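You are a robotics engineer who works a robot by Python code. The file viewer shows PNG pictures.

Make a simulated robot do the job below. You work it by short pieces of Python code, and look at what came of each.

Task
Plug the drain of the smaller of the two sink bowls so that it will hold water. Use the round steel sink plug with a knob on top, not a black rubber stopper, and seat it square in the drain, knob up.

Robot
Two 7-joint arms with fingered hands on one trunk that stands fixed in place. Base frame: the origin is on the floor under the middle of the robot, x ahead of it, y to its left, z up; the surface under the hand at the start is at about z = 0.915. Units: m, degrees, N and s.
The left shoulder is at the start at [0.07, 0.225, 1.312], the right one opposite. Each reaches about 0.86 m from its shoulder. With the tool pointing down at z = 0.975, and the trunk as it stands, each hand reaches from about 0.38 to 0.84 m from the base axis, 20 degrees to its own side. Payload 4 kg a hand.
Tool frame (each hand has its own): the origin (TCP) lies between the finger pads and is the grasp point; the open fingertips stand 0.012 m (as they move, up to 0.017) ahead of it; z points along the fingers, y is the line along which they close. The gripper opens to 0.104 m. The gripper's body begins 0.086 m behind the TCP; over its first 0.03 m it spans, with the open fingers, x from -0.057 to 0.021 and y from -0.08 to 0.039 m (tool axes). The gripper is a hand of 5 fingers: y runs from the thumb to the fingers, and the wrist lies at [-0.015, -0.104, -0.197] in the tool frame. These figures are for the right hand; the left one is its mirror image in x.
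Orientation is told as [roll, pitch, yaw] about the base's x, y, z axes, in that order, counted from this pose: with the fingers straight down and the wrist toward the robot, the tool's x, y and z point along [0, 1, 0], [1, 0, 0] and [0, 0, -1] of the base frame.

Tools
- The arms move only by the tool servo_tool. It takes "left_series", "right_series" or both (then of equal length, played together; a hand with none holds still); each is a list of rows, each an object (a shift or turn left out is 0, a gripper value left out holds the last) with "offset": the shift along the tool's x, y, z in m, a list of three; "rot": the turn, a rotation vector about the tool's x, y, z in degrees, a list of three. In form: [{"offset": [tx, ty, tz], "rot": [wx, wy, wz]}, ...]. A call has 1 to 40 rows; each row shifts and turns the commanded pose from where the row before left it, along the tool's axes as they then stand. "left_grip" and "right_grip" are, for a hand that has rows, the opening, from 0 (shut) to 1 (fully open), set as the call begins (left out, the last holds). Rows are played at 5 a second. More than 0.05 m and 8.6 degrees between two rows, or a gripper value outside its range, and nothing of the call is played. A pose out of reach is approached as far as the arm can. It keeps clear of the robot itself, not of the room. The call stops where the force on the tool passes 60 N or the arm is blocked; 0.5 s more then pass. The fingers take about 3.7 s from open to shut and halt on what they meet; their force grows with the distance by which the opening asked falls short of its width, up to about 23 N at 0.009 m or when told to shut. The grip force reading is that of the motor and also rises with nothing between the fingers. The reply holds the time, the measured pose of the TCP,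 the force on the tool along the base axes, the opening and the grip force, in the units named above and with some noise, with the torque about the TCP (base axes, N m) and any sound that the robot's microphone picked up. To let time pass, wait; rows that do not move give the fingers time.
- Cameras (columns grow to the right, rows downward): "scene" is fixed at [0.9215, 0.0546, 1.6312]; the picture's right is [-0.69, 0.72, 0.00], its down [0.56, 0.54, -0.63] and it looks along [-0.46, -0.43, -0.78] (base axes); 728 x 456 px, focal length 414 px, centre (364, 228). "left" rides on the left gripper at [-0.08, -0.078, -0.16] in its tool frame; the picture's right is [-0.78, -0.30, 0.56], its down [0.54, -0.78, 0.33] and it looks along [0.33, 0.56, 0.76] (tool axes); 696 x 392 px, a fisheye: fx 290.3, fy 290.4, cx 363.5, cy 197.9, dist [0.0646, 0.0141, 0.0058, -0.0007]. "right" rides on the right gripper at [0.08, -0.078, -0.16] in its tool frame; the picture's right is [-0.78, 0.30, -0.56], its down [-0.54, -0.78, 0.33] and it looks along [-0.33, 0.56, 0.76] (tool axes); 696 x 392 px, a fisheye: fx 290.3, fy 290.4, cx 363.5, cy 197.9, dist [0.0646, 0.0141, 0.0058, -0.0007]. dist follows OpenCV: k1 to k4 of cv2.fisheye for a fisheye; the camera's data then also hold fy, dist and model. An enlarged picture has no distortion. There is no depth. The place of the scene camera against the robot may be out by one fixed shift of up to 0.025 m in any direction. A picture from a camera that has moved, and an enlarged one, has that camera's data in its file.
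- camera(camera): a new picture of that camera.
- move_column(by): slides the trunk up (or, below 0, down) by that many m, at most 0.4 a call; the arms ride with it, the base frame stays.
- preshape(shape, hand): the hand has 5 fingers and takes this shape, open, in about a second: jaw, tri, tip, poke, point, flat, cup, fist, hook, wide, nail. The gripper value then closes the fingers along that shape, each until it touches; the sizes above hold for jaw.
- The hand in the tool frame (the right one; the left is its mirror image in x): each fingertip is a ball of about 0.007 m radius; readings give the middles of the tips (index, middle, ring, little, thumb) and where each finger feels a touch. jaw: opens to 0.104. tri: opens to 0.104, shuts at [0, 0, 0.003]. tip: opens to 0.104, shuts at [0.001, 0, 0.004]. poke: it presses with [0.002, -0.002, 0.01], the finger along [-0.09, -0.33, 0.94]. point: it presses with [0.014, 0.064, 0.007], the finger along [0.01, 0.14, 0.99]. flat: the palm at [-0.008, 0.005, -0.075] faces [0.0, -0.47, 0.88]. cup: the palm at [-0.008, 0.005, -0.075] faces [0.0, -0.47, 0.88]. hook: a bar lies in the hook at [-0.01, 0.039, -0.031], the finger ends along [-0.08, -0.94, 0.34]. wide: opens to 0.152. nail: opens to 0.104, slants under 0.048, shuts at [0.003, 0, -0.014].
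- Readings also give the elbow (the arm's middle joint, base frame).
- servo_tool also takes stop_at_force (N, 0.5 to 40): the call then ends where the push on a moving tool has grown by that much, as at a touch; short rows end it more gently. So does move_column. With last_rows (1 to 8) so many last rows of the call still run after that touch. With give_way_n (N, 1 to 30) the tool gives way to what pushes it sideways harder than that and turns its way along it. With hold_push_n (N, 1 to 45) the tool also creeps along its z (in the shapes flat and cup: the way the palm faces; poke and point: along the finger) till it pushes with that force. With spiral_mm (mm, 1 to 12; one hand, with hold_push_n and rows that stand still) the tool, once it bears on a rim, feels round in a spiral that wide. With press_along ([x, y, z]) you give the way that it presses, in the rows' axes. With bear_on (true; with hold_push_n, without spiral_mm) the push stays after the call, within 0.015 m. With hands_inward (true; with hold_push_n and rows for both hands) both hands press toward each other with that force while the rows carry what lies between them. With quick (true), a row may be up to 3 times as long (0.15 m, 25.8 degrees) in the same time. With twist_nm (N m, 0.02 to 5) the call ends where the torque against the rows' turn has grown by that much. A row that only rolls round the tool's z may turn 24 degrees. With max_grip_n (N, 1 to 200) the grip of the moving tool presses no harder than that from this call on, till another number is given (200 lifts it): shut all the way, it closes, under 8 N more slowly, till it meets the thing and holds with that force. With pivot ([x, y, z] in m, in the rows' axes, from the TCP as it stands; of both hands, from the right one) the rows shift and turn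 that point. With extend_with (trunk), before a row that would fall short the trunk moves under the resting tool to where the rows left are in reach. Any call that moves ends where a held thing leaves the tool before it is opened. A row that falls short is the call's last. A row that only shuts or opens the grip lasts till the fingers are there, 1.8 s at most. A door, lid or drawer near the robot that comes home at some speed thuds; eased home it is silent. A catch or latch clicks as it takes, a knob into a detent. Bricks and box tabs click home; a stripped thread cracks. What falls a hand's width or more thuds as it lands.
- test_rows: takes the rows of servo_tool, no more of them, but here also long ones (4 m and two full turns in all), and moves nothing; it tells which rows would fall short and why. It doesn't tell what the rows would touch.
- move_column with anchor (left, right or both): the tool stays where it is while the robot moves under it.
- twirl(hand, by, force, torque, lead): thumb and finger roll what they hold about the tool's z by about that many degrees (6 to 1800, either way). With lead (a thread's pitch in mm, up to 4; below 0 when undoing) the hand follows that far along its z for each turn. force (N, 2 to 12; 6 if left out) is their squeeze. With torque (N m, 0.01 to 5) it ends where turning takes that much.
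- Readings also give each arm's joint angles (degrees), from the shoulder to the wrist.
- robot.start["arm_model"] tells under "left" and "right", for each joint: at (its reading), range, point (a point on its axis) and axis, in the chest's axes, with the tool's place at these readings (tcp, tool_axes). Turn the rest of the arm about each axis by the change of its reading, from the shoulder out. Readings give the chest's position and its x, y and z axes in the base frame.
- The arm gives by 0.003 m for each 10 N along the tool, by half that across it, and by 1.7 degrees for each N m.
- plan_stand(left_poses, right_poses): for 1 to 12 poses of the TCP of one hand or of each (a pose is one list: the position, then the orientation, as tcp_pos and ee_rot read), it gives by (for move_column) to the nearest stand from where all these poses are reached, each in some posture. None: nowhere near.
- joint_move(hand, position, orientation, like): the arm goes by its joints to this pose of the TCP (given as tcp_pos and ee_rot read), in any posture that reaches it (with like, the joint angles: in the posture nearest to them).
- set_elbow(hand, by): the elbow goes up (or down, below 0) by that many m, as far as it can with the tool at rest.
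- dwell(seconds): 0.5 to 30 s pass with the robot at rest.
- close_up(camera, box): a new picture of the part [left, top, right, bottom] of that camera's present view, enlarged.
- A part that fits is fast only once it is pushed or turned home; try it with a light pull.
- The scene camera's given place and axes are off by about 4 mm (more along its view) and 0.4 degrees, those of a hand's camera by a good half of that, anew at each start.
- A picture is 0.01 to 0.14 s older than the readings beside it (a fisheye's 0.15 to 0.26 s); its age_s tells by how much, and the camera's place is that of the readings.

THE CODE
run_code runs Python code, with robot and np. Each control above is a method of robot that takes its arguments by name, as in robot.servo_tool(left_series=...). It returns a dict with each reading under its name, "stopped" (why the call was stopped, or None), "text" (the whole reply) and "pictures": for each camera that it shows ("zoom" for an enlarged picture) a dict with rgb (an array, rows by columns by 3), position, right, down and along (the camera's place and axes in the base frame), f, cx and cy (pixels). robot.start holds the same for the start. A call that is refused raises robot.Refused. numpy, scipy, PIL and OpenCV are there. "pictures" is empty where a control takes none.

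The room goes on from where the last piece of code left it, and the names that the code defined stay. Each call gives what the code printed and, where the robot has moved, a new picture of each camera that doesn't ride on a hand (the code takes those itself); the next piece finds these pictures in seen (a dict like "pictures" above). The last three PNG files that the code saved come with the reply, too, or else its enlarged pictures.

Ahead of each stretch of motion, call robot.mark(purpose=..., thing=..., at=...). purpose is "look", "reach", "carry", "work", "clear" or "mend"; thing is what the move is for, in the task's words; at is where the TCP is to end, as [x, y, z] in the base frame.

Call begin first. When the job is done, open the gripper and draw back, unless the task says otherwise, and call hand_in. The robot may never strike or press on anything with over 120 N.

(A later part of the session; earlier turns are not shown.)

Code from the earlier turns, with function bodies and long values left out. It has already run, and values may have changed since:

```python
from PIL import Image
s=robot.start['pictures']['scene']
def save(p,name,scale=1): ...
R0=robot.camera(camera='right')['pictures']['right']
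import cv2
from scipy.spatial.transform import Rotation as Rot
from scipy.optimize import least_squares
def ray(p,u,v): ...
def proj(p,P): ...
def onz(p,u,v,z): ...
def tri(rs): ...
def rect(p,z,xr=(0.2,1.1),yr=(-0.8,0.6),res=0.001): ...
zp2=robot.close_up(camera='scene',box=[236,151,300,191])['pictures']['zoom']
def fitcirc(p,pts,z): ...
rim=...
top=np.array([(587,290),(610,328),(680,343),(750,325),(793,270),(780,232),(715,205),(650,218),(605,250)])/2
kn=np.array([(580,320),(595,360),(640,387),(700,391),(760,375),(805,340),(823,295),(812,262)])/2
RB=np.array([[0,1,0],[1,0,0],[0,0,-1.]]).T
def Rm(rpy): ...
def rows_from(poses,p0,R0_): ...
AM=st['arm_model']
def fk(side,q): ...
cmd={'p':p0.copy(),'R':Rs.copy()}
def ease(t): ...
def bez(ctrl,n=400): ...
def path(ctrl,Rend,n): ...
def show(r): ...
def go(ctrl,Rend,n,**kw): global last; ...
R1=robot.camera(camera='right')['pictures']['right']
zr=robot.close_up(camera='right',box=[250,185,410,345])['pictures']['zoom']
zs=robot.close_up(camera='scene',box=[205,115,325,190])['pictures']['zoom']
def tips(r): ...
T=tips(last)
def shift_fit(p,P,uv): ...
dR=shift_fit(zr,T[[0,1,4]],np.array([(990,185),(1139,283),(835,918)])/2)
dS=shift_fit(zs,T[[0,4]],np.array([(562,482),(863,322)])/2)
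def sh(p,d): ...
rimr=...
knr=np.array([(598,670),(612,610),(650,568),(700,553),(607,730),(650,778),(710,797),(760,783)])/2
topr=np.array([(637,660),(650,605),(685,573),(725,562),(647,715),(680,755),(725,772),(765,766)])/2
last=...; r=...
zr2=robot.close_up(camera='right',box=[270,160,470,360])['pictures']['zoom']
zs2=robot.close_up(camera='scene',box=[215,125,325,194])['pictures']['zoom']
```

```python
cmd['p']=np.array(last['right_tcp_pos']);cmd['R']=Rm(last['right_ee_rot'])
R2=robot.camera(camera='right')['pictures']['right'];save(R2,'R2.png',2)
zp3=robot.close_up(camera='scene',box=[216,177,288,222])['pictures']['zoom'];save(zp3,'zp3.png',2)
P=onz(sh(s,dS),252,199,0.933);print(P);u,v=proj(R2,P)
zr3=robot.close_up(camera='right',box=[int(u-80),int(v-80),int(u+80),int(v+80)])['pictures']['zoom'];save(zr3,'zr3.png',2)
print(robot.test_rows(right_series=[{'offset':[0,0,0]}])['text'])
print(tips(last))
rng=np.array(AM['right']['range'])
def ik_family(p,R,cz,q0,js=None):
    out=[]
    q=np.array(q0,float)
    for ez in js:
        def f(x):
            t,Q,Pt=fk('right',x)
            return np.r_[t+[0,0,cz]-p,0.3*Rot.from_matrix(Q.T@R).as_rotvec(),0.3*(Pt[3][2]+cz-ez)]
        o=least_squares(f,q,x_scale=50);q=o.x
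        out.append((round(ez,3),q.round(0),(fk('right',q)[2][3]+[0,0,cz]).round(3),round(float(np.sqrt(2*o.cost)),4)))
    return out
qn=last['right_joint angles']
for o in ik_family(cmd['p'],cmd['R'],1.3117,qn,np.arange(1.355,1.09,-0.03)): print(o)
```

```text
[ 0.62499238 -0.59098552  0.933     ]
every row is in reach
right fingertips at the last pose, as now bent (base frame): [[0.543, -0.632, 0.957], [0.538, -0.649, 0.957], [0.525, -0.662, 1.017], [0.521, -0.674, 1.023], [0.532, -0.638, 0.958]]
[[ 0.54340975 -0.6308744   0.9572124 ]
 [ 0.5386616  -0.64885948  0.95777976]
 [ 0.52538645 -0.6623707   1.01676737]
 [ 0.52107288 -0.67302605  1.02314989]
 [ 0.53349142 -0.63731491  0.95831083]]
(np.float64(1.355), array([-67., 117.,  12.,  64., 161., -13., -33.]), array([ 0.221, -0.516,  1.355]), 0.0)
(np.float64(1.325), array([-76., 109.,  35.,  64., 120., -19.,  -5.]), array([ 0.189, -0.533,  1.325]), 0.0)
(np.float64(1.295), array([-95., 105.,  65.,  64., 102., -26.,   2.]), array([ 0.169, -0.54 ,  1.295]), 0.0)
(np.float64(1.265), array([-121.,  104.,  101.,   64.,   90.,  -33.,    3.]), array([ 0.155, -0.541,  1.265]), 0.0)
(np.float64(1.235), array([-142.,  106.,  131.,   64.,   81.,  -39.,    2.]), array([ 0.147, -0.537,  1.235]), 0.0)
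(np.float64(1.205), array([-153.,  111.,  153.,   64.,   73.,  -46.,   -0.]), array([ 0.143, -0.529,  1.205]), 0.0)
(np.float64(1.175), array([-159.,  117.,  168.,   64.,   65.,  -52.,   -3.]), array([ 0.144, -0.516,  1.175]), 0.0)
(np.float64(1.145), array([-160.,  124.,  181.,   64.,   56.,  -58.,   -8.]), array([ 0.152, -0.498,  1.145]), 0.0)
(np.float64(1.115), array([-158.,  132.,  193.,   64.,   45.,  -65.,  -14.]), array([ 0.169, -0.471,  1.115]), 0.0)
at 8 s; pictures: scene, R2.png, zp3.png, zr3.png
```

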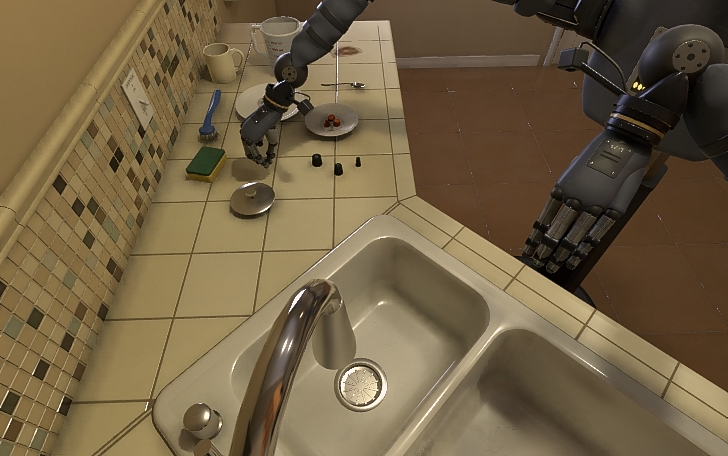

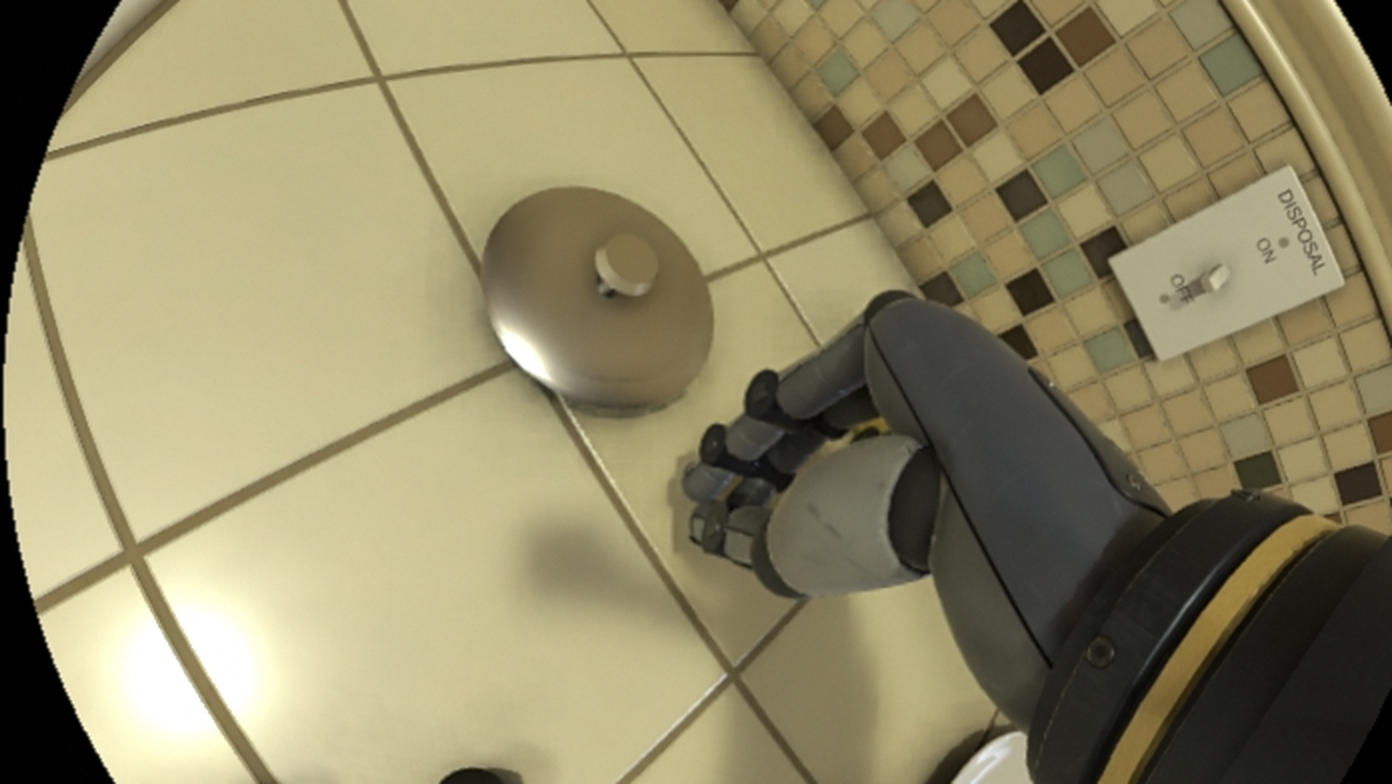

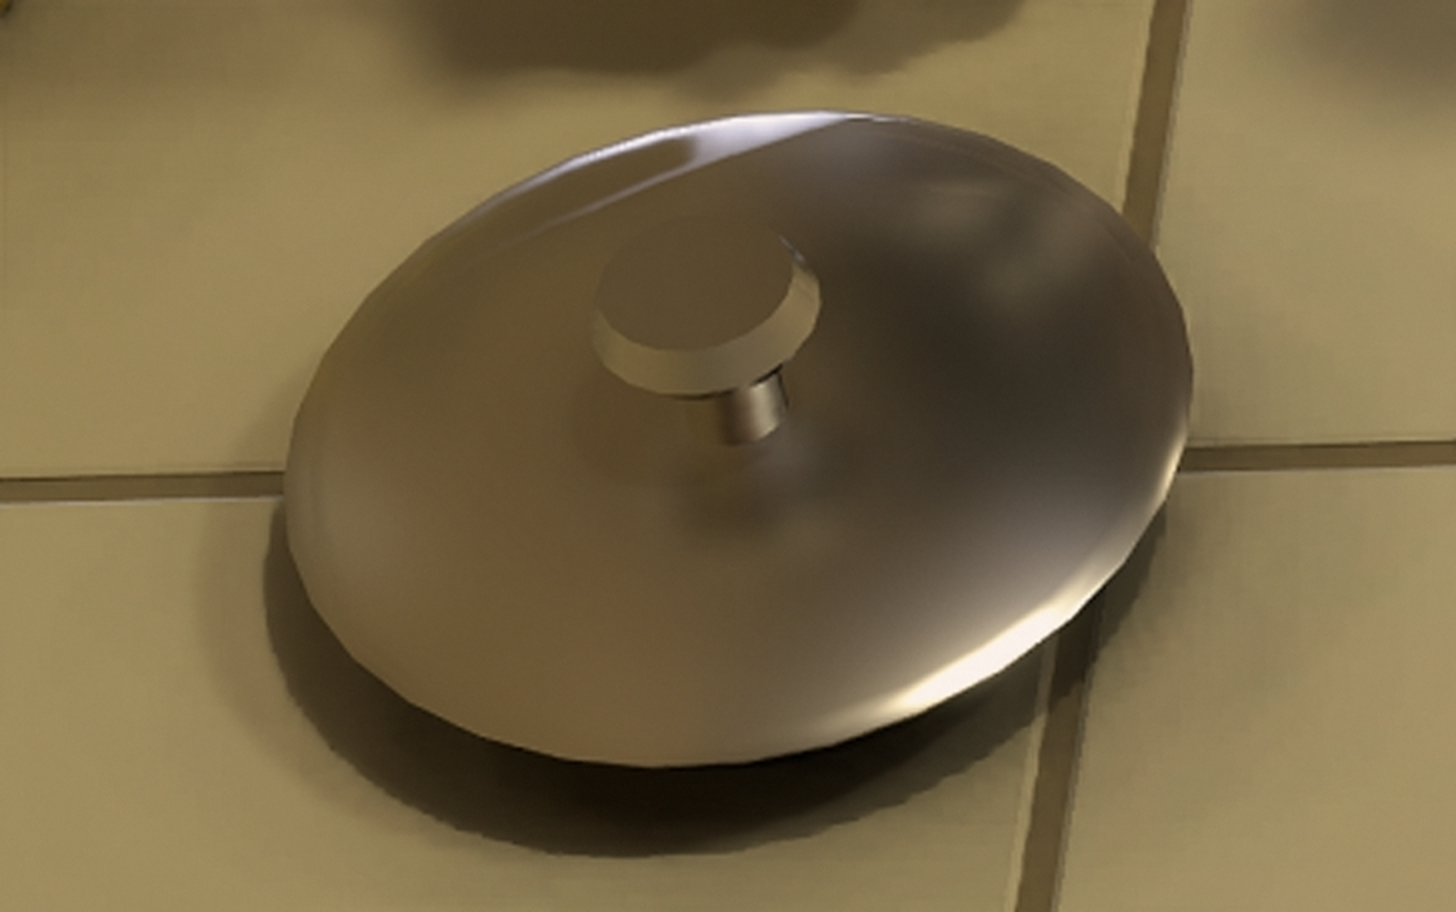

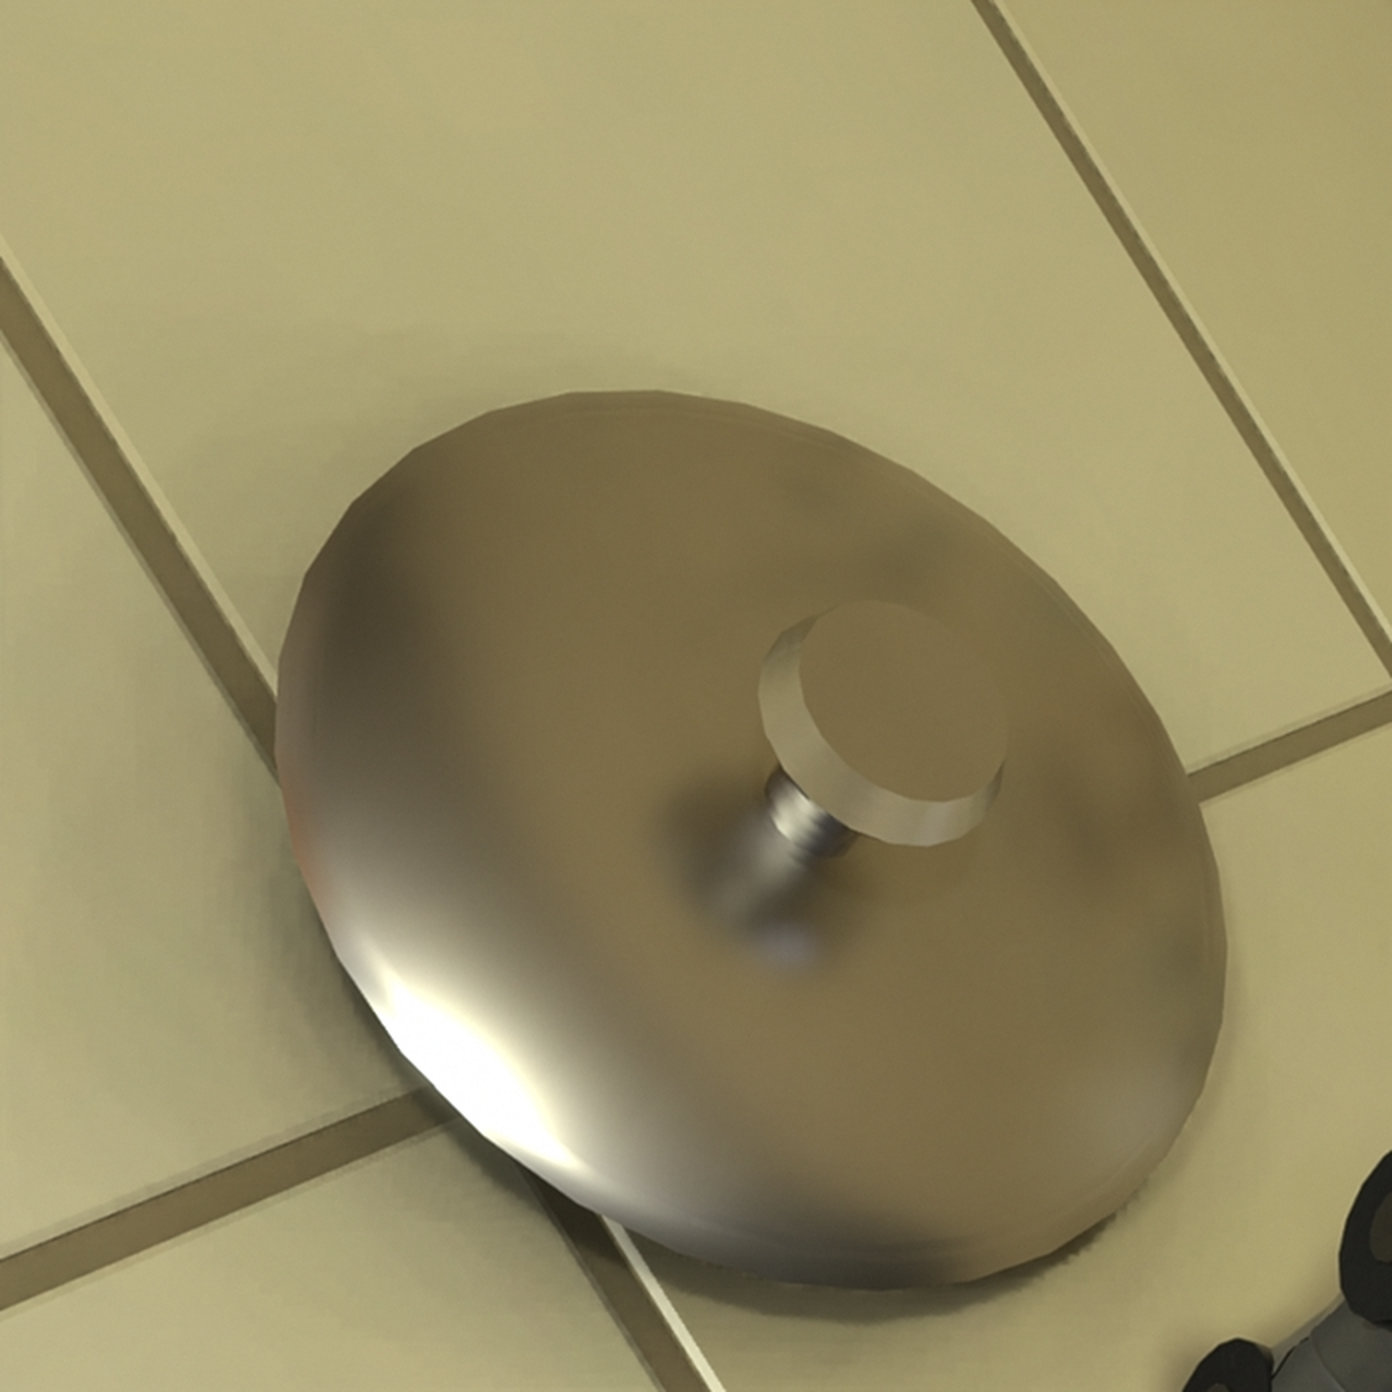

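```python
rim3=np.array([(275,740),(303,578),(352,503),(415,449),(490,411),(570,393),(657,390),(745,403),(835,432),(980,515),(1110,645),(1195,790),(1227,950),(1203,1095),(1115,1215),(1050,1253),(880,1290),(690,1258),(490,1138),(400,1050),(335,955)])/2
kn3=np.array([(758,692),(765,735),(795,785),(840,823),(890,843),(930,846),(968,833),(995,803),(768,652)])/2
top3=np.array([(799,672),(806,712),(830,748),(865,780),(905,798),(945,802),(980,790),(1003,763),(808,635),(835,609),(870,600)])/2
rim3s=np.array([(285,490),(305,590),(355,660),(435,717),(540,754),(660,768),(800,753),(925,712),(1070,620),(1165,495),(1194,375),(1155,255),(1060,170),(940,122),(810,110),(650,132),(500,195),(370,293),(303,400)])/2
kn3s=np.array([(590,335),(607,368),(645,392),(700,396),(755,380),(800,345),(821,300),(812,268)])/2
for z in (0.929,0.933,0.937): print(z,'rim',fitcirc(sh(zr3,dR),rim3,z),fitcirc(sh(zp3,dS),rim3s,z))
for z in (0.948,0.952,0.956): print(z,'kn',fitcirc(sh(zr3,dR),kn3,z),fitcirc(sh(zp3,dS),kn3s,z))
for z in (0.953,0.957,0.961): print(z,'top',fitcirc(sh(zr3,dR),top3,z))
def ik_all(p,R,cz,n=60,seed=0):
    rs=np.random.RandomState(seed);sol=[]
    for _ in range(n):
        q0=rng[:,0]+(rng[:,1]-rng[:,0])*rs.uniform(0.05,0.95,7)
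        def f(x):
            t,Q,Pt=fk('right',x)
            return np.r_[t+[0,0,cz]-p,0.3*Rot.from_matrix(Q.T@R).as_rotvec()]
        o=least_squares(f,q0,bounds=(rng[:,0],rng[:,1]),x_scale=50,max_nfev=40)
        if o.cost<1e-7:
            sol.append((o.x.round(0),(fk('right',o.x)[2][3]+[0,0,cz]).round(3),round(float(np.min(np.minimum(o.x-rng[:,0],rng[:,1]-o.x))))))
    sol.sort(key=lambda a:-a[1][2]);return sol
for name,p,R,cz in (('plug',[0.625,-0.591,0.951],Rm([0,0,-15]),1.312),('plug',[0.625,-0.591,0.951],Rm([0,0,-15]),1.17),('drain',[0.714,-0.16,0.75],Rm([0,0,10]),1.17)):
    print(name,cz)
    for o in ik_all(np.array(p),R,cz,40):
        if o[0][5]<0: print(o)
```

```text
0.929 rim (array([ 0.6256, -0.5962]), np.float64(0.1058), np.float64(0.00015)) (array([ 0.6205, -0.5958]), np.float64(0.1035), np.float64(0.00016))
0.933 rim (array([ 0.6227, -0.595 ]), np.float64(0.1036), np.float64(0.00015)) (array([ 0.6222, -0.5922]), np.float64(0.1029), np.float64(0.00016))
0.937 rim (array([ 0.6198, -0.5939]), np.float64(0.1014), np.float64(0.00015)) (array([ 0.6239, -0.5885]), np.float64(0.1023), np.float64(0.00016))
0.948 kn (array([ 0.626 , -0.5961]), np.float64(0.0265), np.float64(5e-05)) (array([ 0.6206, -0.5961]), np.float64(0.026), np.float64(0.00014))
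0.952 kn (array([ 0.6227, -0.5949]), np.float64(0.0259), np.float64(5e-05)) (array([ 0.6223, -0.5924]), np.float64(0.0258), np.float64(0.00014))
0.956 kn (array([ 0.6195, -0.5936]), np.float64(0.0253), np.float64(5e-05)) (array([ 0.624 , -0.5886]), np.float64(0.0257), np.float64(0.00014))
0.953 top (array([ 0.6261, -0.5961]), np.float64(0.0224), np.float64(9e-05))
0.957 top (array([ 0.6227, -0.5948]), np.float64(0.0218), np.float64(8e-05))
0.961 top (array([ 0.6194, -0.5935]), np.float64(0.0213), np.float64(8e-05))
plug 1.312
(array([  96.,   53., -147.,   51.,  138.,  -18.,   -9.]), array([ 0.277, -0.483,  1.316]), 0)
(array([  95.,   54., -145.,   51.,  135.,  -19.,   -7.]), array([ 0.275, -0.484,  1.313]), 2)
(array([ 84.,  15., 118.,  51., -64., -47., -72.]), array([ 0.381, -0.329,  1.269]), 29)
(array([ 72.,  61., -94.,  51.,  92., -32.,   7.]), array([ 0.239, -0.503,  1.256]), 49)
(array([ 77.,  13., 104.,  51., -52., -53., -67.]), array([ 0.378, -0.317,  1.237]), 36)
(array([ 73.,  12.,  96.,  51., -45., -57., -63.]), array([ 0.374, -0.313,  1.217]), 35)
(array([ 43.,  52., -28.,  51.,  56., -51.,  -1.]), array([ 0.227, -0.478,  1.169]), 49)
(array([ 42.,  51., -26.,  51.,  55., -52.,  -2.]), array([ 0.228, -0.476,  1.166]), 49)
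(array([ 40.,  46., -12.,  51.,  46., -56.,  -6.]), array([ 0.233, -0.459,  1.146]), 49)
(array([ 49.,  20.,  46.,  51.,  -2., -67., -36.]), array([ 0.309, -0.352,  1.123]), 43)
plug 1.17
(array([ -55.,  142.,  -13.,   60., -164.,  -24.,  -39.]), array([ 0.294, -0.43 ,  1.3  ]), 0)
(array([-55., 132.,   5.,  60., 154., -25., -13.]), array([ 0.263, -0.468,  1.283]), 10)
(array([-55., 130.,  10.,  60., 145., -26.,  -8.]), array([ 0.257, -0.476,  1.277]), 11)
(array([ 117.,   60., -144.,   60.,  113.,  -35.,    7.]), array([ 0.231, -0.506,  1.235]), 3)
(array([ 88.,   9.,  91.,  60., -57., -68., -61.]), array([ 0.393, -0.296,  1.159]), 32)
(array([ 80.,  67., -79.,  60.,  80., -54.,  10.]), array([ 0.215, -0.521,  1.149]), 58)
(array([ 80.,  67., -79.,  60.,  80., -54.,  10.]), array([ 0.215, -0.521,  1.149]), 58)
(array([ 63.,  63., -48.,  60.,  67., -62.,   7.]), array([ 0.219, -0.513,  1.108]), 53)
(array([ 56.,  59., -32.,  60.,  59., -67.,   4.]), array([ 0.226, -0.503,  1.084]), 48)
(array([ 54.,  58., -29.,  60.,  57., -68.,   3.]), array([ 0.228, -0.501,  1.079]), 47)
(array([ 52.,  56., -22.,  60.,  52., -71.,   2.]), array([ 0.233, -0.493,  1.066]), 44)
(array([ 52.,  55., -21.,  60.,  52., -71.,   1.]), array([ 0.234, -0.492,  1.065]), 44)
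(array([ 49.,  45.,  -0.,  60.,  36., -78.,  -7.]), array([ 0.259, -0.458,  1.032]), 37)
(array([ 50.,  39.,  10.,  60.,  26., -82., -13.]), array([ 0.276, -0.435,  1.02 ]), 33)
drain 1.17
(array([  89.,   12., -146.,   54.,   90.,  -15.,   52.]), array([ 0.395, -0.282,  1.149]), 1)
(array([  89.,   13., -144.,   54.,   88.,  -15.,   52.]), array([ 0.394, -0.286,  1.146]), 3)
(array([ 67.,  23., -88.,  54.,  55., -39.,  36.]), array([ 0.357, -0.335,  1.049]), 46)
(array([ 61.,  22., -75.,  54.,  48., -44.,  30.]), array([ 0.346, -0.331,  1.024]), 45)
(array([ 61.,  22., -75.,  54.,  48., -43.,  30.]), array([ 0.347, -0.332,  1.024]), 45)
(array([ 50., -23.,  47.,  54., -27., -54., -36.]), array([ 0.317, -0.11 ,  0.983]), 0)
(array([ 49., -22.,  42.,  54., -24., -55., -33.]), array([ 0.314, -0.116,  0.976]), 1)
(array([ 50.,  17., -48.,  54.,  33., -52.,  18.]), array([ 0.326, -0.305,  0.976]), 40)
(array([ 50.,  16., -45.,  54.,  32., -52.,  17.]), array([ 0.324, -0.302,  0.973]), 39)
(array([ 48.,  14., -41.,  54.,  29., -53.,  14.]), array([ 0.321, -0.294,  0.966]), 37)
(array([ 42.,  -0.,  -6.,  54.,   7., -59.,  -6.]), array([ 0.305, -0.22 ,  0.937]), 23)
(array([ 42.,  -3.,  -1.,  54.,   3., -59.,  -9.]), array([ 0.304, -0.206,  0.937]), 20)
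at 8 s; pictures: none, as the robot has not moved
```

```python
K=np.array([0.6227,-0.5945,0.952])
print('mug',onz(s,224,76,0.915),'jug',onz(s,288,70,0.915),'switch',tri([ray(R1,1140/2,325/2),ray(R2,1213/2,277/2)]))
ps=path([[0.56,-0.63,1.02],[K[0],K[1],1.02],[K[0],K[1],0.951]],Rm([0,0,-15]),12)
print(robot.test_rows(right_series=rows_from(ps,cmd['p'],cmd['R']))['text'])
def ik_near(p,R,cz,ql):
    def f(x):
        t,Q,Pt=fk('right',x)
        return np.r_[t+[0,0,cz]-p,0.3*Rot.from_matrix(Q.T@R).as_rotvec(),2e-5*(x-np.array(ql))]
    o=least_squares(f,np.clip(np.array(ql,float),rng[:,0]+.1,rng[:,1]-.1),bounds=(rng[:,0],rng[:,1]),x_scale=50);return o.x
qa=ik_near(np.array([0.58,-0.60,1.04]),Rm([0,0,-15]),1.3117,qn);print(qa.round(0))
for like in ([90,58,-130,55,115,-25,5],[75,62,-95,55,90,-35,7],[55,60,-55,55,70,-45,5]):
    qb=ik_near(np.array([K[0],K[1],1.02]),Rm([0,0,-15]),1.3117,like);print('to',qb.round(0))
    for t in np.linspace(0,1,9):
        p,Q,Pt=fk('right',qa+(qb-qa)*t)
        print('  ',(p+[0,0,1.3117]).round(3),Rot.from_matrix(Q@RB.T).as_euler('xyz',degrees=True).round(0),(Pt[3]+[0,0,1.3117]).round(3))
```

```text
mug [ 0.36040873 -1.08761604  0.915     ] jug [ 0.19869344 -0.96837912  0.915     ] switch (array([ 0.68649682, -0.87592835,  1.09452692]), [0.00029244021721893195, 0.0002924402172189592])
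right hand would fall short: row 8, 9, 10, 11 (row 8: joint 1, 5 at its end (1 is at the shoulder); short by 0.019 m and 0.0 degrees; another posture of the arm reaches the last pose; with extend_with the robot looks for a place from which the rows are in reach)
right fingertips at the last pose, as now bent (base frame): [[0.627, -0.587, 0.947], [0.623, -0.604, 0.947], [0.609, -0.617, 1.007], [0.605, -0.628, 1.013], [0.616, -0.593, 0.948]]
[-53. 129.  -2.  69. 164. -15. -23.]
to [ 101.   62. -132.   57.  109.  -30.    7.]
   [ 0.58 -0.6   1.04] [  0.   0. -15.] [ 0.248 -0.481  1.42 ]
   [ 0.503 -0.718  1.094] [ -1.  -4. -27.] [ 0.176 -0.512  1.437]
   [ 0.419 -0.781  1.085] [  1.  -5. -37.] [ 0.114 -0.535  1.419]
   [ 0.367 -0.791  1.03 ] [  6.  -1. -42.] [ 0.077 -0.549  1.376]
   [ 0.364 -0.758  0.961] [ 11.   4. -43.] [ 0.072 -0.555  1.327]
   [ 0.407 -0.702  0.911] [ 14.   7. -38.] [ 0.097 -0.553  1.286]
   [ 0.476 -0.644  0.901] [ 14.   8. -30.] [ 0.144 -0.544  1.27 ]
   [ 0.553 -0.604  0.936] [ 10.   5. -21.] [ 0.197 -0.529  1.285]
   [ 0.623 -0.595  1.02 ] [  0.   0. -15.] [ 0.239 -0.508  1.332]
to [ 81.  66. -94.  57.  88. -40.  10.]
   [ 0.58 -0.6   1.04] [  0.   0. -15.] [ 0.248 -0.481  1.42 ]
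   [ 0.522 -0.696  1.093] [ -2.  -4. -23.] [ 0.185 -0.51   1.435]
   [ 0.456 -0.756  1.099] [ -0.  -4. -30.] [ 0.128 -0.531  1.421]
   [ 0.409 -0.777  1.067] [  3.  -3. -35.] [ 0.09  -0.546  1.387]
   [ 0.397 -0.765  1.016] [  7.   1. -36.] [ 0.076 -0.554  1.342]
   [ 0.422 -0.728  0.97 ] [  9.   4. -33.] [ 0.089 -0.555  1.299]
   [ 0.477 -0.679  0.949] [ 10.   5. -28.] [ 0.124 -0.548  1.271]
   [ 0.548 -0.631  0.964] [  7.   4. -21.] [ 0.172 -0.536  1.265]
   [ 0.623 -0.595  1.02 ] [  0.   0. -15.] [ 0.222 -0.517  1.285]
to [ 58.  63. -54.  57.  71. -51.   7.]
   [ 0.58 -0.6   1.04] [  0.   0. -15.] [ 0.248 -0.481  1.42 ]
   [ 0.537 -0.675  1.087] [ -1.  -3. -19.] [ 0.191 -0.51   1.428]
   [ 0.487 -0.725  1.098] [ -0.  -4. -24.] [ 0.139 -0.532  1.414]
   [ 0.449 -0.75   1.079] [  2.  -3. -27.] [ 0.103 -0.546  1.381]
   [ 0.434 -0.749  1.043] [  4.  -1. -28.] [ 0.086 -0.554  1.337]
   [ 0.449 -0.726  1.005] [  6.   1. -27.] [ 0.092 -0.554  1.293]
   [ 0.49  -0.689  0.982] [  6.   3. -24.] [ 0.12  -0.547  1.256]
   [ 0.552 -0.643  0.984] [  4.   2. -19.] [ 0.164 -0.532  1.234]
   [ 0.623 -0.595  1.02 ] [  0.  -0. -15.] [ 0.216 -0.511  1.234]
at 8 s; pictures: scene
```

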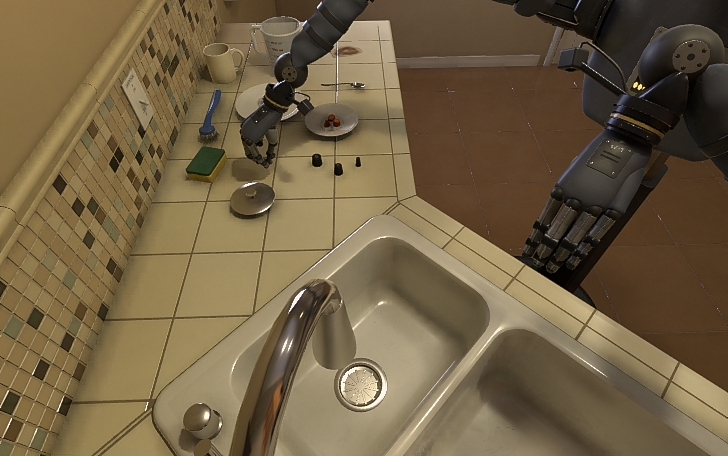

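```python
def go(ctrl,Rend,n,**kw):
    global last
    ps=path(ctrl,Rend,n);rows=rows_from(ps,cmd['p'],cmd['R'])
    t=robot.test_rows(right_series=rows)['text']
    if 'fall short' in t: print(t);raise RuntimeError('short')
    r=robot.servo_tool(right_series=rows,**kw);last=r
    if r['stopped'] or 'out of reach' in r['text']: cmd['p']=np.array(r['right_tcp_pos']);cmd['R']=Rm(r['right_ee_rot'])
    else: cmd['p'],cmd['R']=ps[-1]
    show(r);return r
robot.mark(purpose='mend',thing='steel sink plug',at=[float(K[0]),float(K[1]),1.035])
r=go([[0.545,-0.632,1.04]],Rm([0,0,-15]),6,right_grip=0.45)
qa=np.array(r['right_joint angles'])
qb=ik_near(np.array([K[0],K[1],1.035]),Rm([0,0,-15]),1.3117,[66,64,-68,55,76,-47,7]);print(qb.round(0))
Z=[]
for t in np.linspace(0,1,9):
    p,Q,Pt=fk('right',qa+(qb-qa)*t);Z.append(p[2]+1.3117);print((p+[0,0,1.3117]).round(3))
if min(Z)>0.985:
    try:
        r=robot.joint_move(hand='right',position=[float(K[0]),float(K[1]),1.035],orientation=[0,0,-15],like=[float(v) for v in qb]);last=r;show(r)
        cmd['p']=np.array(r['right_tcp_pos']);cmd['R']=Rm(r['right_ee_rot'])
        zr4=robot.close_up(camera='right',box=[240,180,400,340])['pictures']['zoom'];save(zr4,'zr.png',2)
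    except robot.Refused as e: print('refused',e)
```

```text
stopped None
time_s: 9.3
left_tcp_pos: [0.4987, -0.0014, 1.2078]
left_elbow: [0.3901, 0.293, 1.2706]
right_tcp_pos: [0.5453, -0.6318, 1.0401]
right_ee_rot: [0.1, 0.1, -15.2]
right_wrist_force: [-0.3, 0.5, -0.7]
right_wrist_torque: [-0.01, 0.05, 0.02]
right_opening: 0.047
right_finger_force: 0.1
right_shape: tri
right_fingertips: [[0.0092, 0.0307, 0.0035], [-0.0082, 0.0314, 0.0044], [-0.0247, -0.0076, -0.0553], [-0.0361, -0.0082, -0.0615], [0.0003, -0.0325, 0.003]]
right_joint angles: [-47.5, 118.3, 1.7, 70.5, 140.6, -18.5, -12.7]
right_elbow: [0.199, -0.5142, 1.4046]
right joints allow a turn about the tool's z of: [30.0, -30.0]
trunk travel left (down, up): [-0.807, 0.133]
chest position: [-0.0005, -0.0007, 1.3121]
chest axes: [[1.0, 0.0, 0.0], [0.0, 1.0, 0.0004], [0.0, -0.0004, 1.0]]
[ 67.  65. -68.  58.  76. -49.   9.]
[ 0.545 -0.632  1.04 ]
[ 0.503 -0.693  1.067]
[ 0.463 -0.73   1.066]
[ 0.439 -0.743  1.045]
[ 0.438 -0.733  1.014]
[ 0.461 -0.708  0.988]
[ 0.505 -0.671  0.978]
[ 0.562 -0.632  0.992]
[ 0.623 -0.595  1.035]
at 9 s; pictures: scene
```

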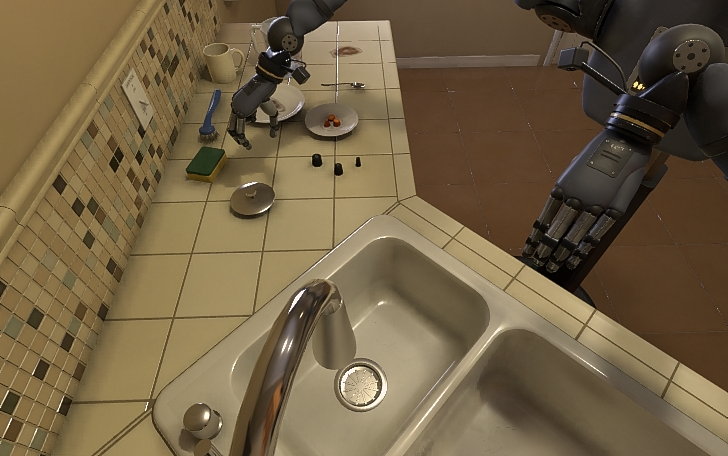

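```python
qb=ik_near(np.array([K[0],K[1],1.035]),Rm([0,0,-15]),1.3117,[58,63,-54,57,71,-51,7]);print(qb.round(0))
Z=[]
for t in np.linspace(0,1,9):
    p,Q,Pt=fk('right',qa+(qb-qa)*t);Z.append(p[2]+1.3117);print((p+[0,0,1.3117]).round(3))
if min(Z)>0.985:
    try:
        r=robot.joint_move(hand='right',position=[float(K[0]),float(K[1]),1.035],orientation=[0,0,-15],like=[float(v) for v in qb]);last=r;show(r)
        cmd['p']=np.array(r['right_tcp_pos']);cmd['R']=Rm(r['right_ee_rot'])
        zr4=robot.close_up(camera='right',box=[240,180,400,340])['pictures']['zoom'];save(zr4,'zr.png',2)
        def overlay(p,circs,name,sc=2):
            im=cv2.resize(np.asarray(p['rgb']).astype(np.uint8),None,fx=sc,fy=sc,interpolation=cv2.INTER_CUBIC)
            for c,rad in circs:
                a=np.linspace(0,2*np.pi,72);P=np.array(c)+np.c_[rad*np.cos(a),rad*np.sin(a),0*a]
                for u,v in proj(p,P)*sc: cv2.circle(im,(int(u),int(v)),2,(0,255,0),-1)
            Image.fromarray(im).save(name)
        overlay(sh(zr4,dR),[(K,0.013),(K-[0,0,0.019],0.0518)],'zr.png')
    except robot.Refused as e: print('refused',e)
```

```text
[ 59.  63. -54.  58.  70. -53.   7.]
[ 0.545 -0.632  1.04 ]
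[ 0.507 -0.689  1.067]
[ 0.471 -0.724  1.068]
[ 0.448 -0.737  1.049]
[ 0.446 -0.731  1.022]
[ 0.467 -0.708  0.997]
[ 0.508 -0.674  0.986]
[ 0.562 -0.635  0.997]
[ 0.623 -0.595  1.035]
stopped None
time_s: 13.2
left_tcp_pos: [0.4986, -0.0007, 1.2077]
left_elbow: [0.3901, 0.293, 1.2706]
right_tcp_pos: [0.6236, -0.5943, 1.0361]
right_ee_rot: [0.1, 0.2, -14.9]
right_wrist_force: [-0.3, 0.2, 0.5]
right_wrist_torque: [-0.04, -0.01, 0.01]
right_opening: 0.0469
right_finger_force: 0.1
right_shape: tri
right_fingertips: [[0.0092, 0.0307, 0.0035], [-0.0082, 0.0314, 0.0044], [-0.0247, -0.0076, -0.0553], [-0.0361, -0.0082, -0.0615], [0.0003, -0.0325, 0.003]]
right_joint angles: [57.8, 62.8, -51.0, 58.0, 69.1, -53.8, 6.4]
right_elbow: [0.2177, -0.5106, 1.2356]
trunk travel left (down, up): [-0.807, 0.133]
chest position: [-0.0002, -0.0003, 1.3117]
chest axes: [[1.0, 0.0, -0.0002], [0.0, 1.0, 0.0], [0.0002, 0.0, 1.0]]
at 13 s; pictures: scene, zr.png
```

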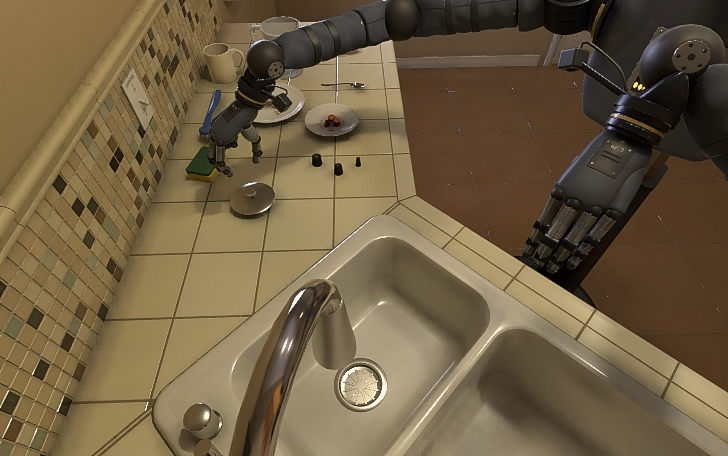

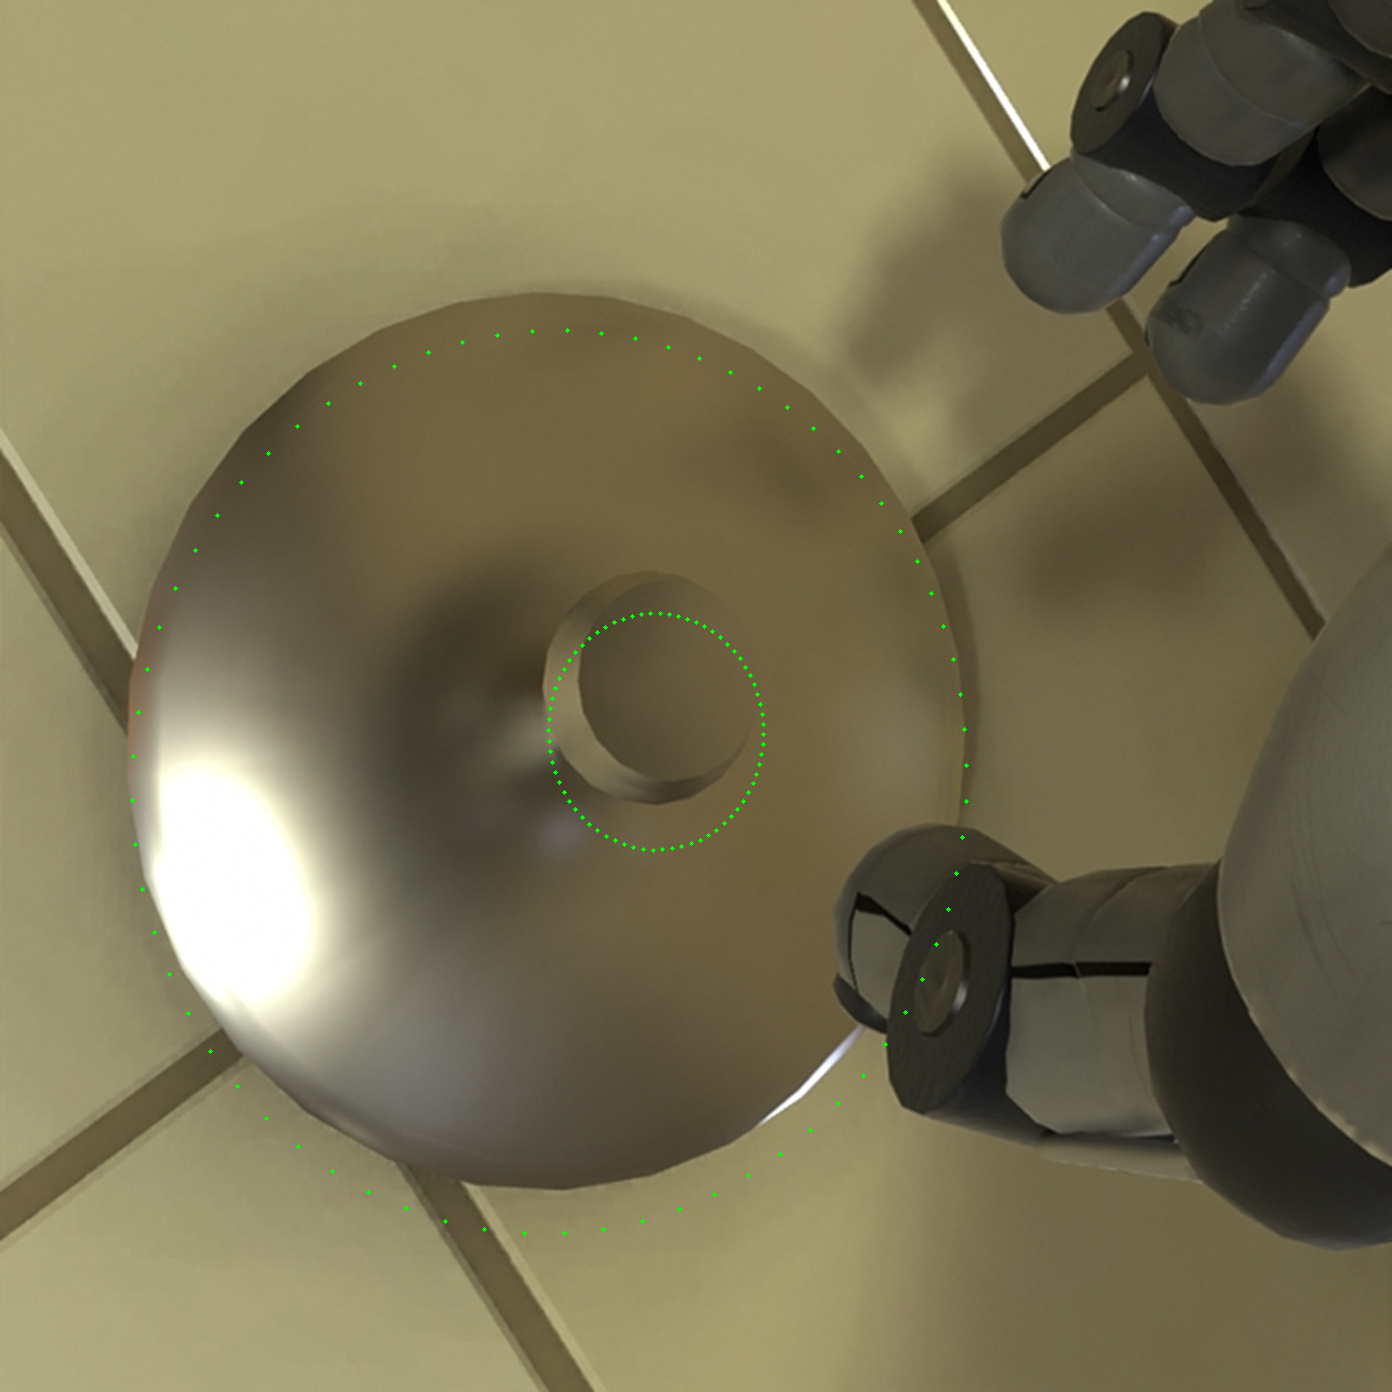

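```python
zr4=robot.close_up(camera='right',box=[240,180,400,340])['pictures']['zoom']
print(zr4['position'])
overlay(sh(zr4,dR),[(K,0.013),(K-[0,0,0.019],0.0518)],'zr.png')
zs4=robot.close_up(camera='scene',box=[185,140,313,220])['pictures']['zoom']
T=tips(last)
overlay(sh(zs4,dS),[(K,0.013),(K-[0,0,0.019],0.0518)]+[(t,0.0005) for t in T[[0,1,4]]],'zs.png')
print(proj(sh(zr4,dR),T[[0,1,4]])*2)
```

```text
[ 0.5691 -0.4971  1.1941]
[[1070.14774488  248.46125896]
 [1209.7906893   340.93612017]
 [ 918.42754889  960.60598537]]
at 13 s; pictures: zr.png, zs.png
```

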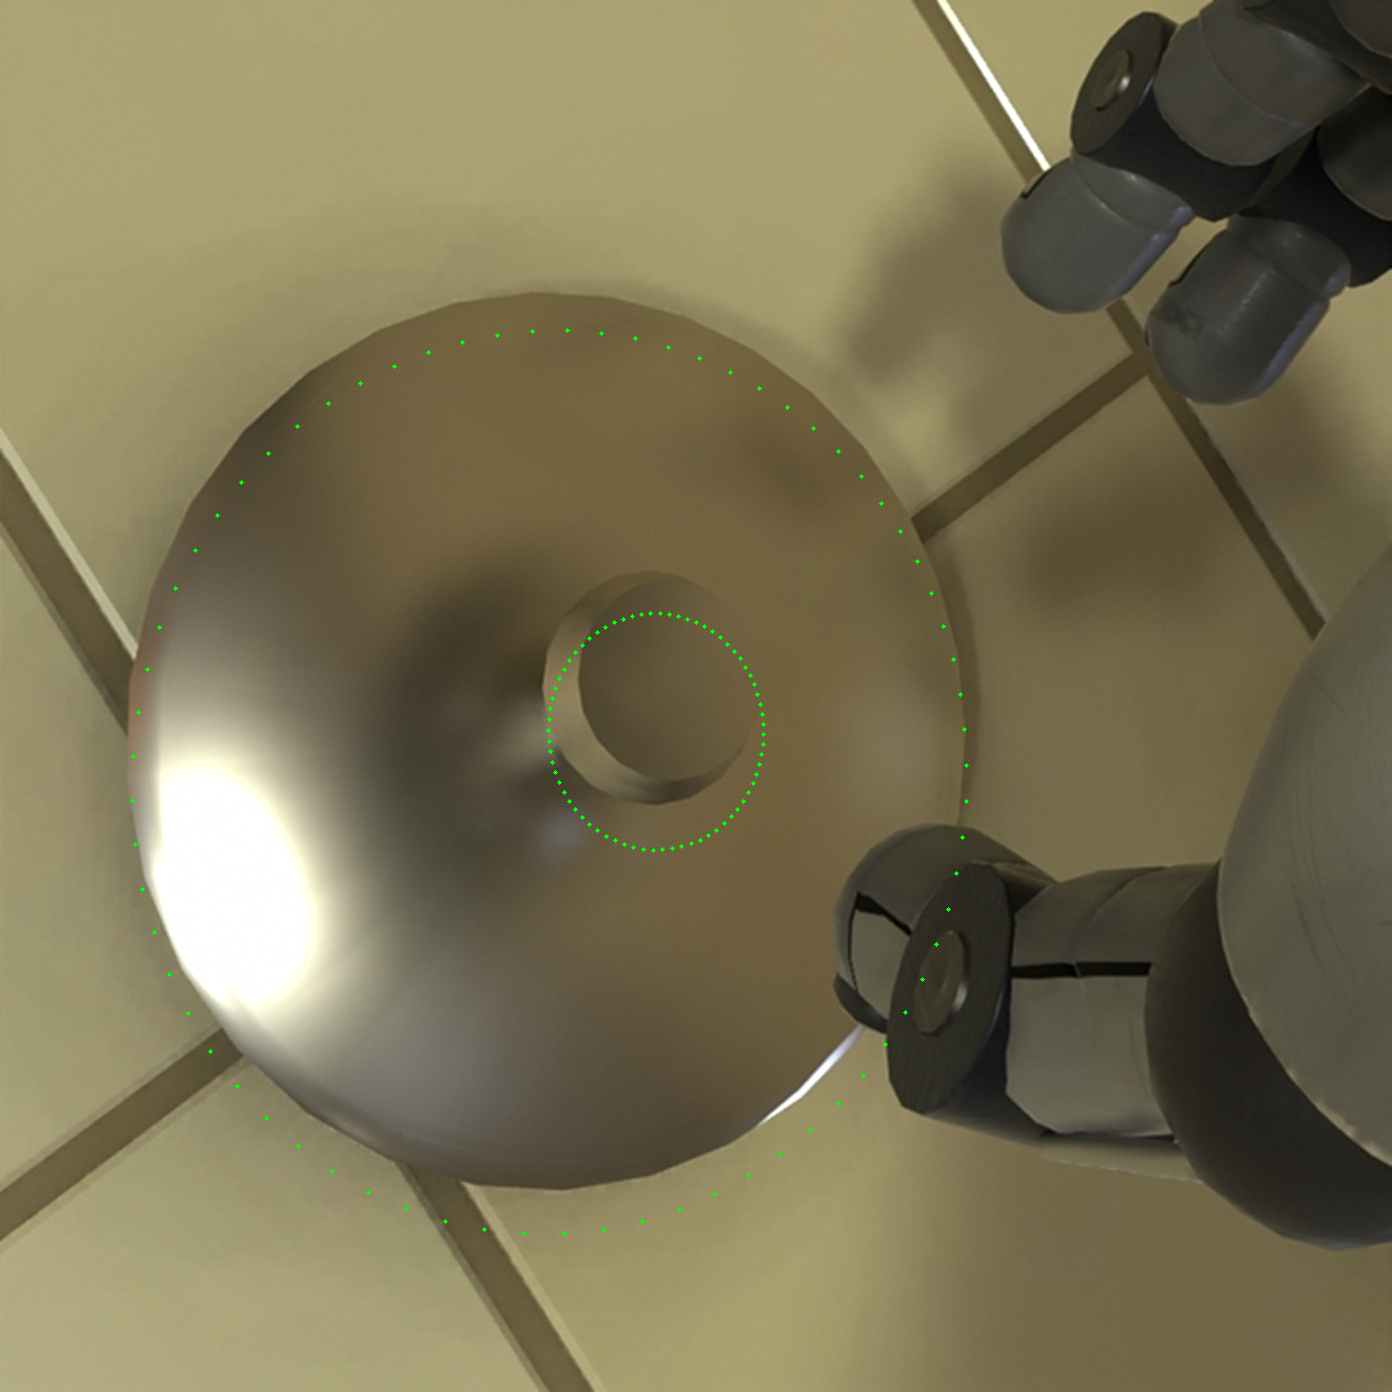

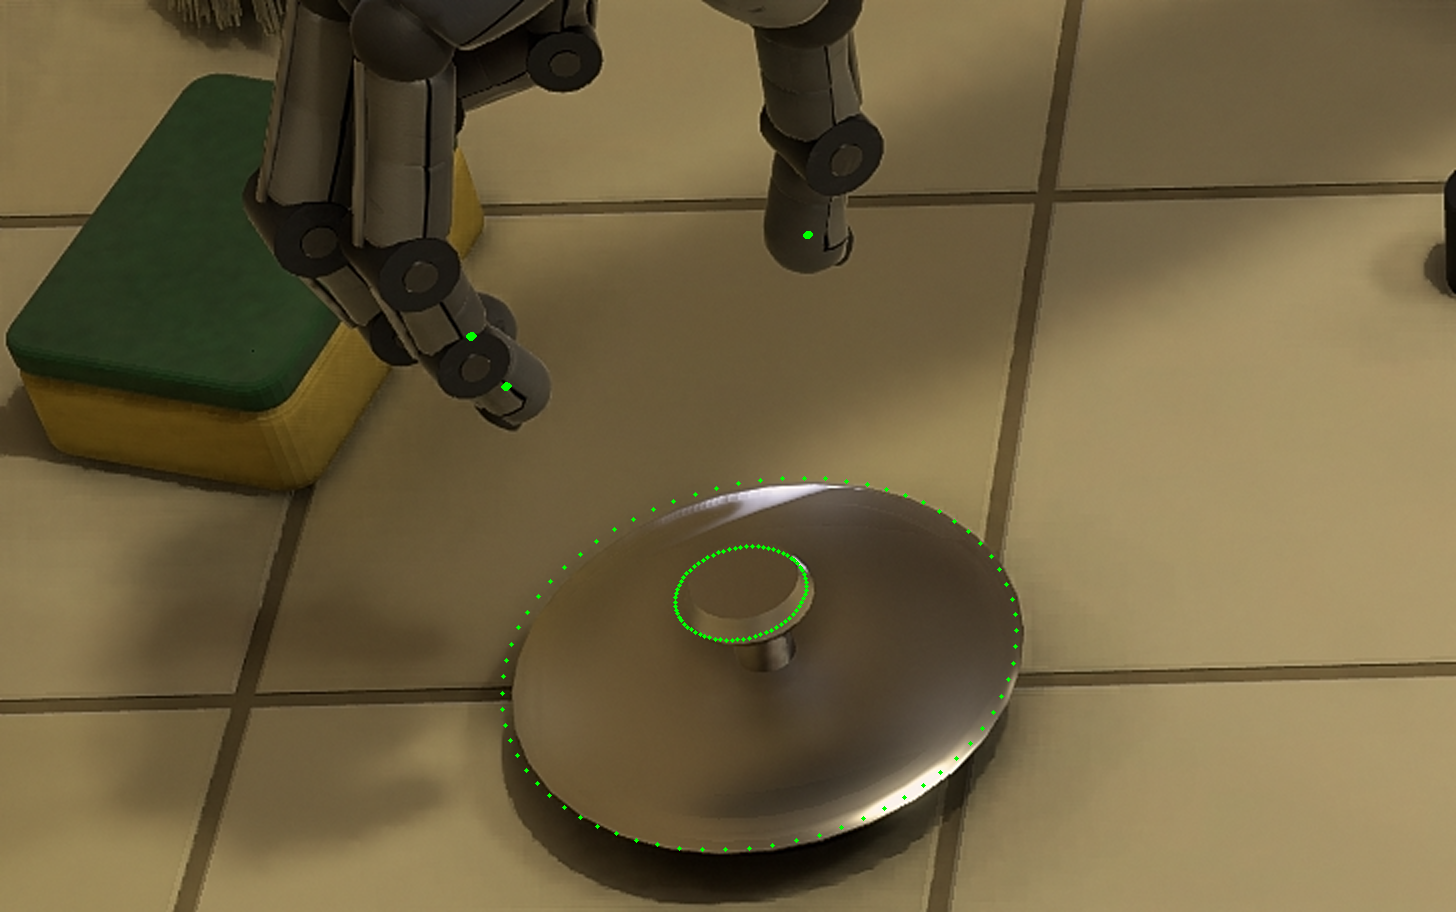

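```python
robot.mark(purpose='reach',thing='knob of the steel sink plug',at=[0.6245,-0.593,0.9505])
r=go([[0.6245,-0.593,0.99],[0.6245,-0.593,0.9505]],Rm([0,0,-15]),8)
zr5=robot.close_up(camera='right',box=[265,165,445,345])['pictures']['zoom']
K=np.array([0.6245,-0.593,0.951]);T=tips(last)
overlay(sh(zr5,dR),[(K,0.013),(K-[0,0,0.019],0.0518)]+[(t,0.0003) for t in T[[0,1,4]]],'zr.png')
zs5=robot.close_up(camera='scene',box=[204,162,300,222])['pictures']['zoom']
overlay(sh(zs5,dS),[(K,0.013),(K-[0,0,0.019],0.0518)]+[(t,0.0003) for t in T[[0,1,4]]],'zs.png')
```

```text
stopped None
time_s: 15.2
left_tcp_pos: [0.4987, -0.0008, 1.2077]
left_elbow: [0.3901, 0.293, 1.2706]
right_tcp_pos: [0.6241, -0.5938, 0.9488]
right_ee_rot: [0.2, 0.1, -14.9]
right_wrist_force: [0.0, -0.9, 0.4]
right_wrist_torque: [0.01, 0.02, -0.01]
right_opening: 0.0469
right_finger_force: 0.1
right_shape: tri
right_fingertips: [[0.0092, 0.0307, 0.0035], [-0.0082, 0.0314, 0.0044], [-0.0247, -0.0076, -0.0553], [-0.0361, -0.0082, -0.0615], [0.0003, -0.0325, 0.003]]
right_joint angles: [50.7, 57.5, -50.5, 50.2, 70.0, -44.0, 2.8]
right_elbow: [0.2249, -0.4934, 1.2024]
right joints allow a turn about the tool's z of: [80.0, -30.0]
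trunk travel left (down, up): [-0.807, 0.133]
chest position: [-0.0002, -0.0004, 1.3117]
chest axes: [[1.0, 0.0, -0.0002], [0.0, 1.0, 0.0002], [0.0002, -0.0002, 1.0]]
at 15 s; pictures: scene, zr.png, zs.png
```

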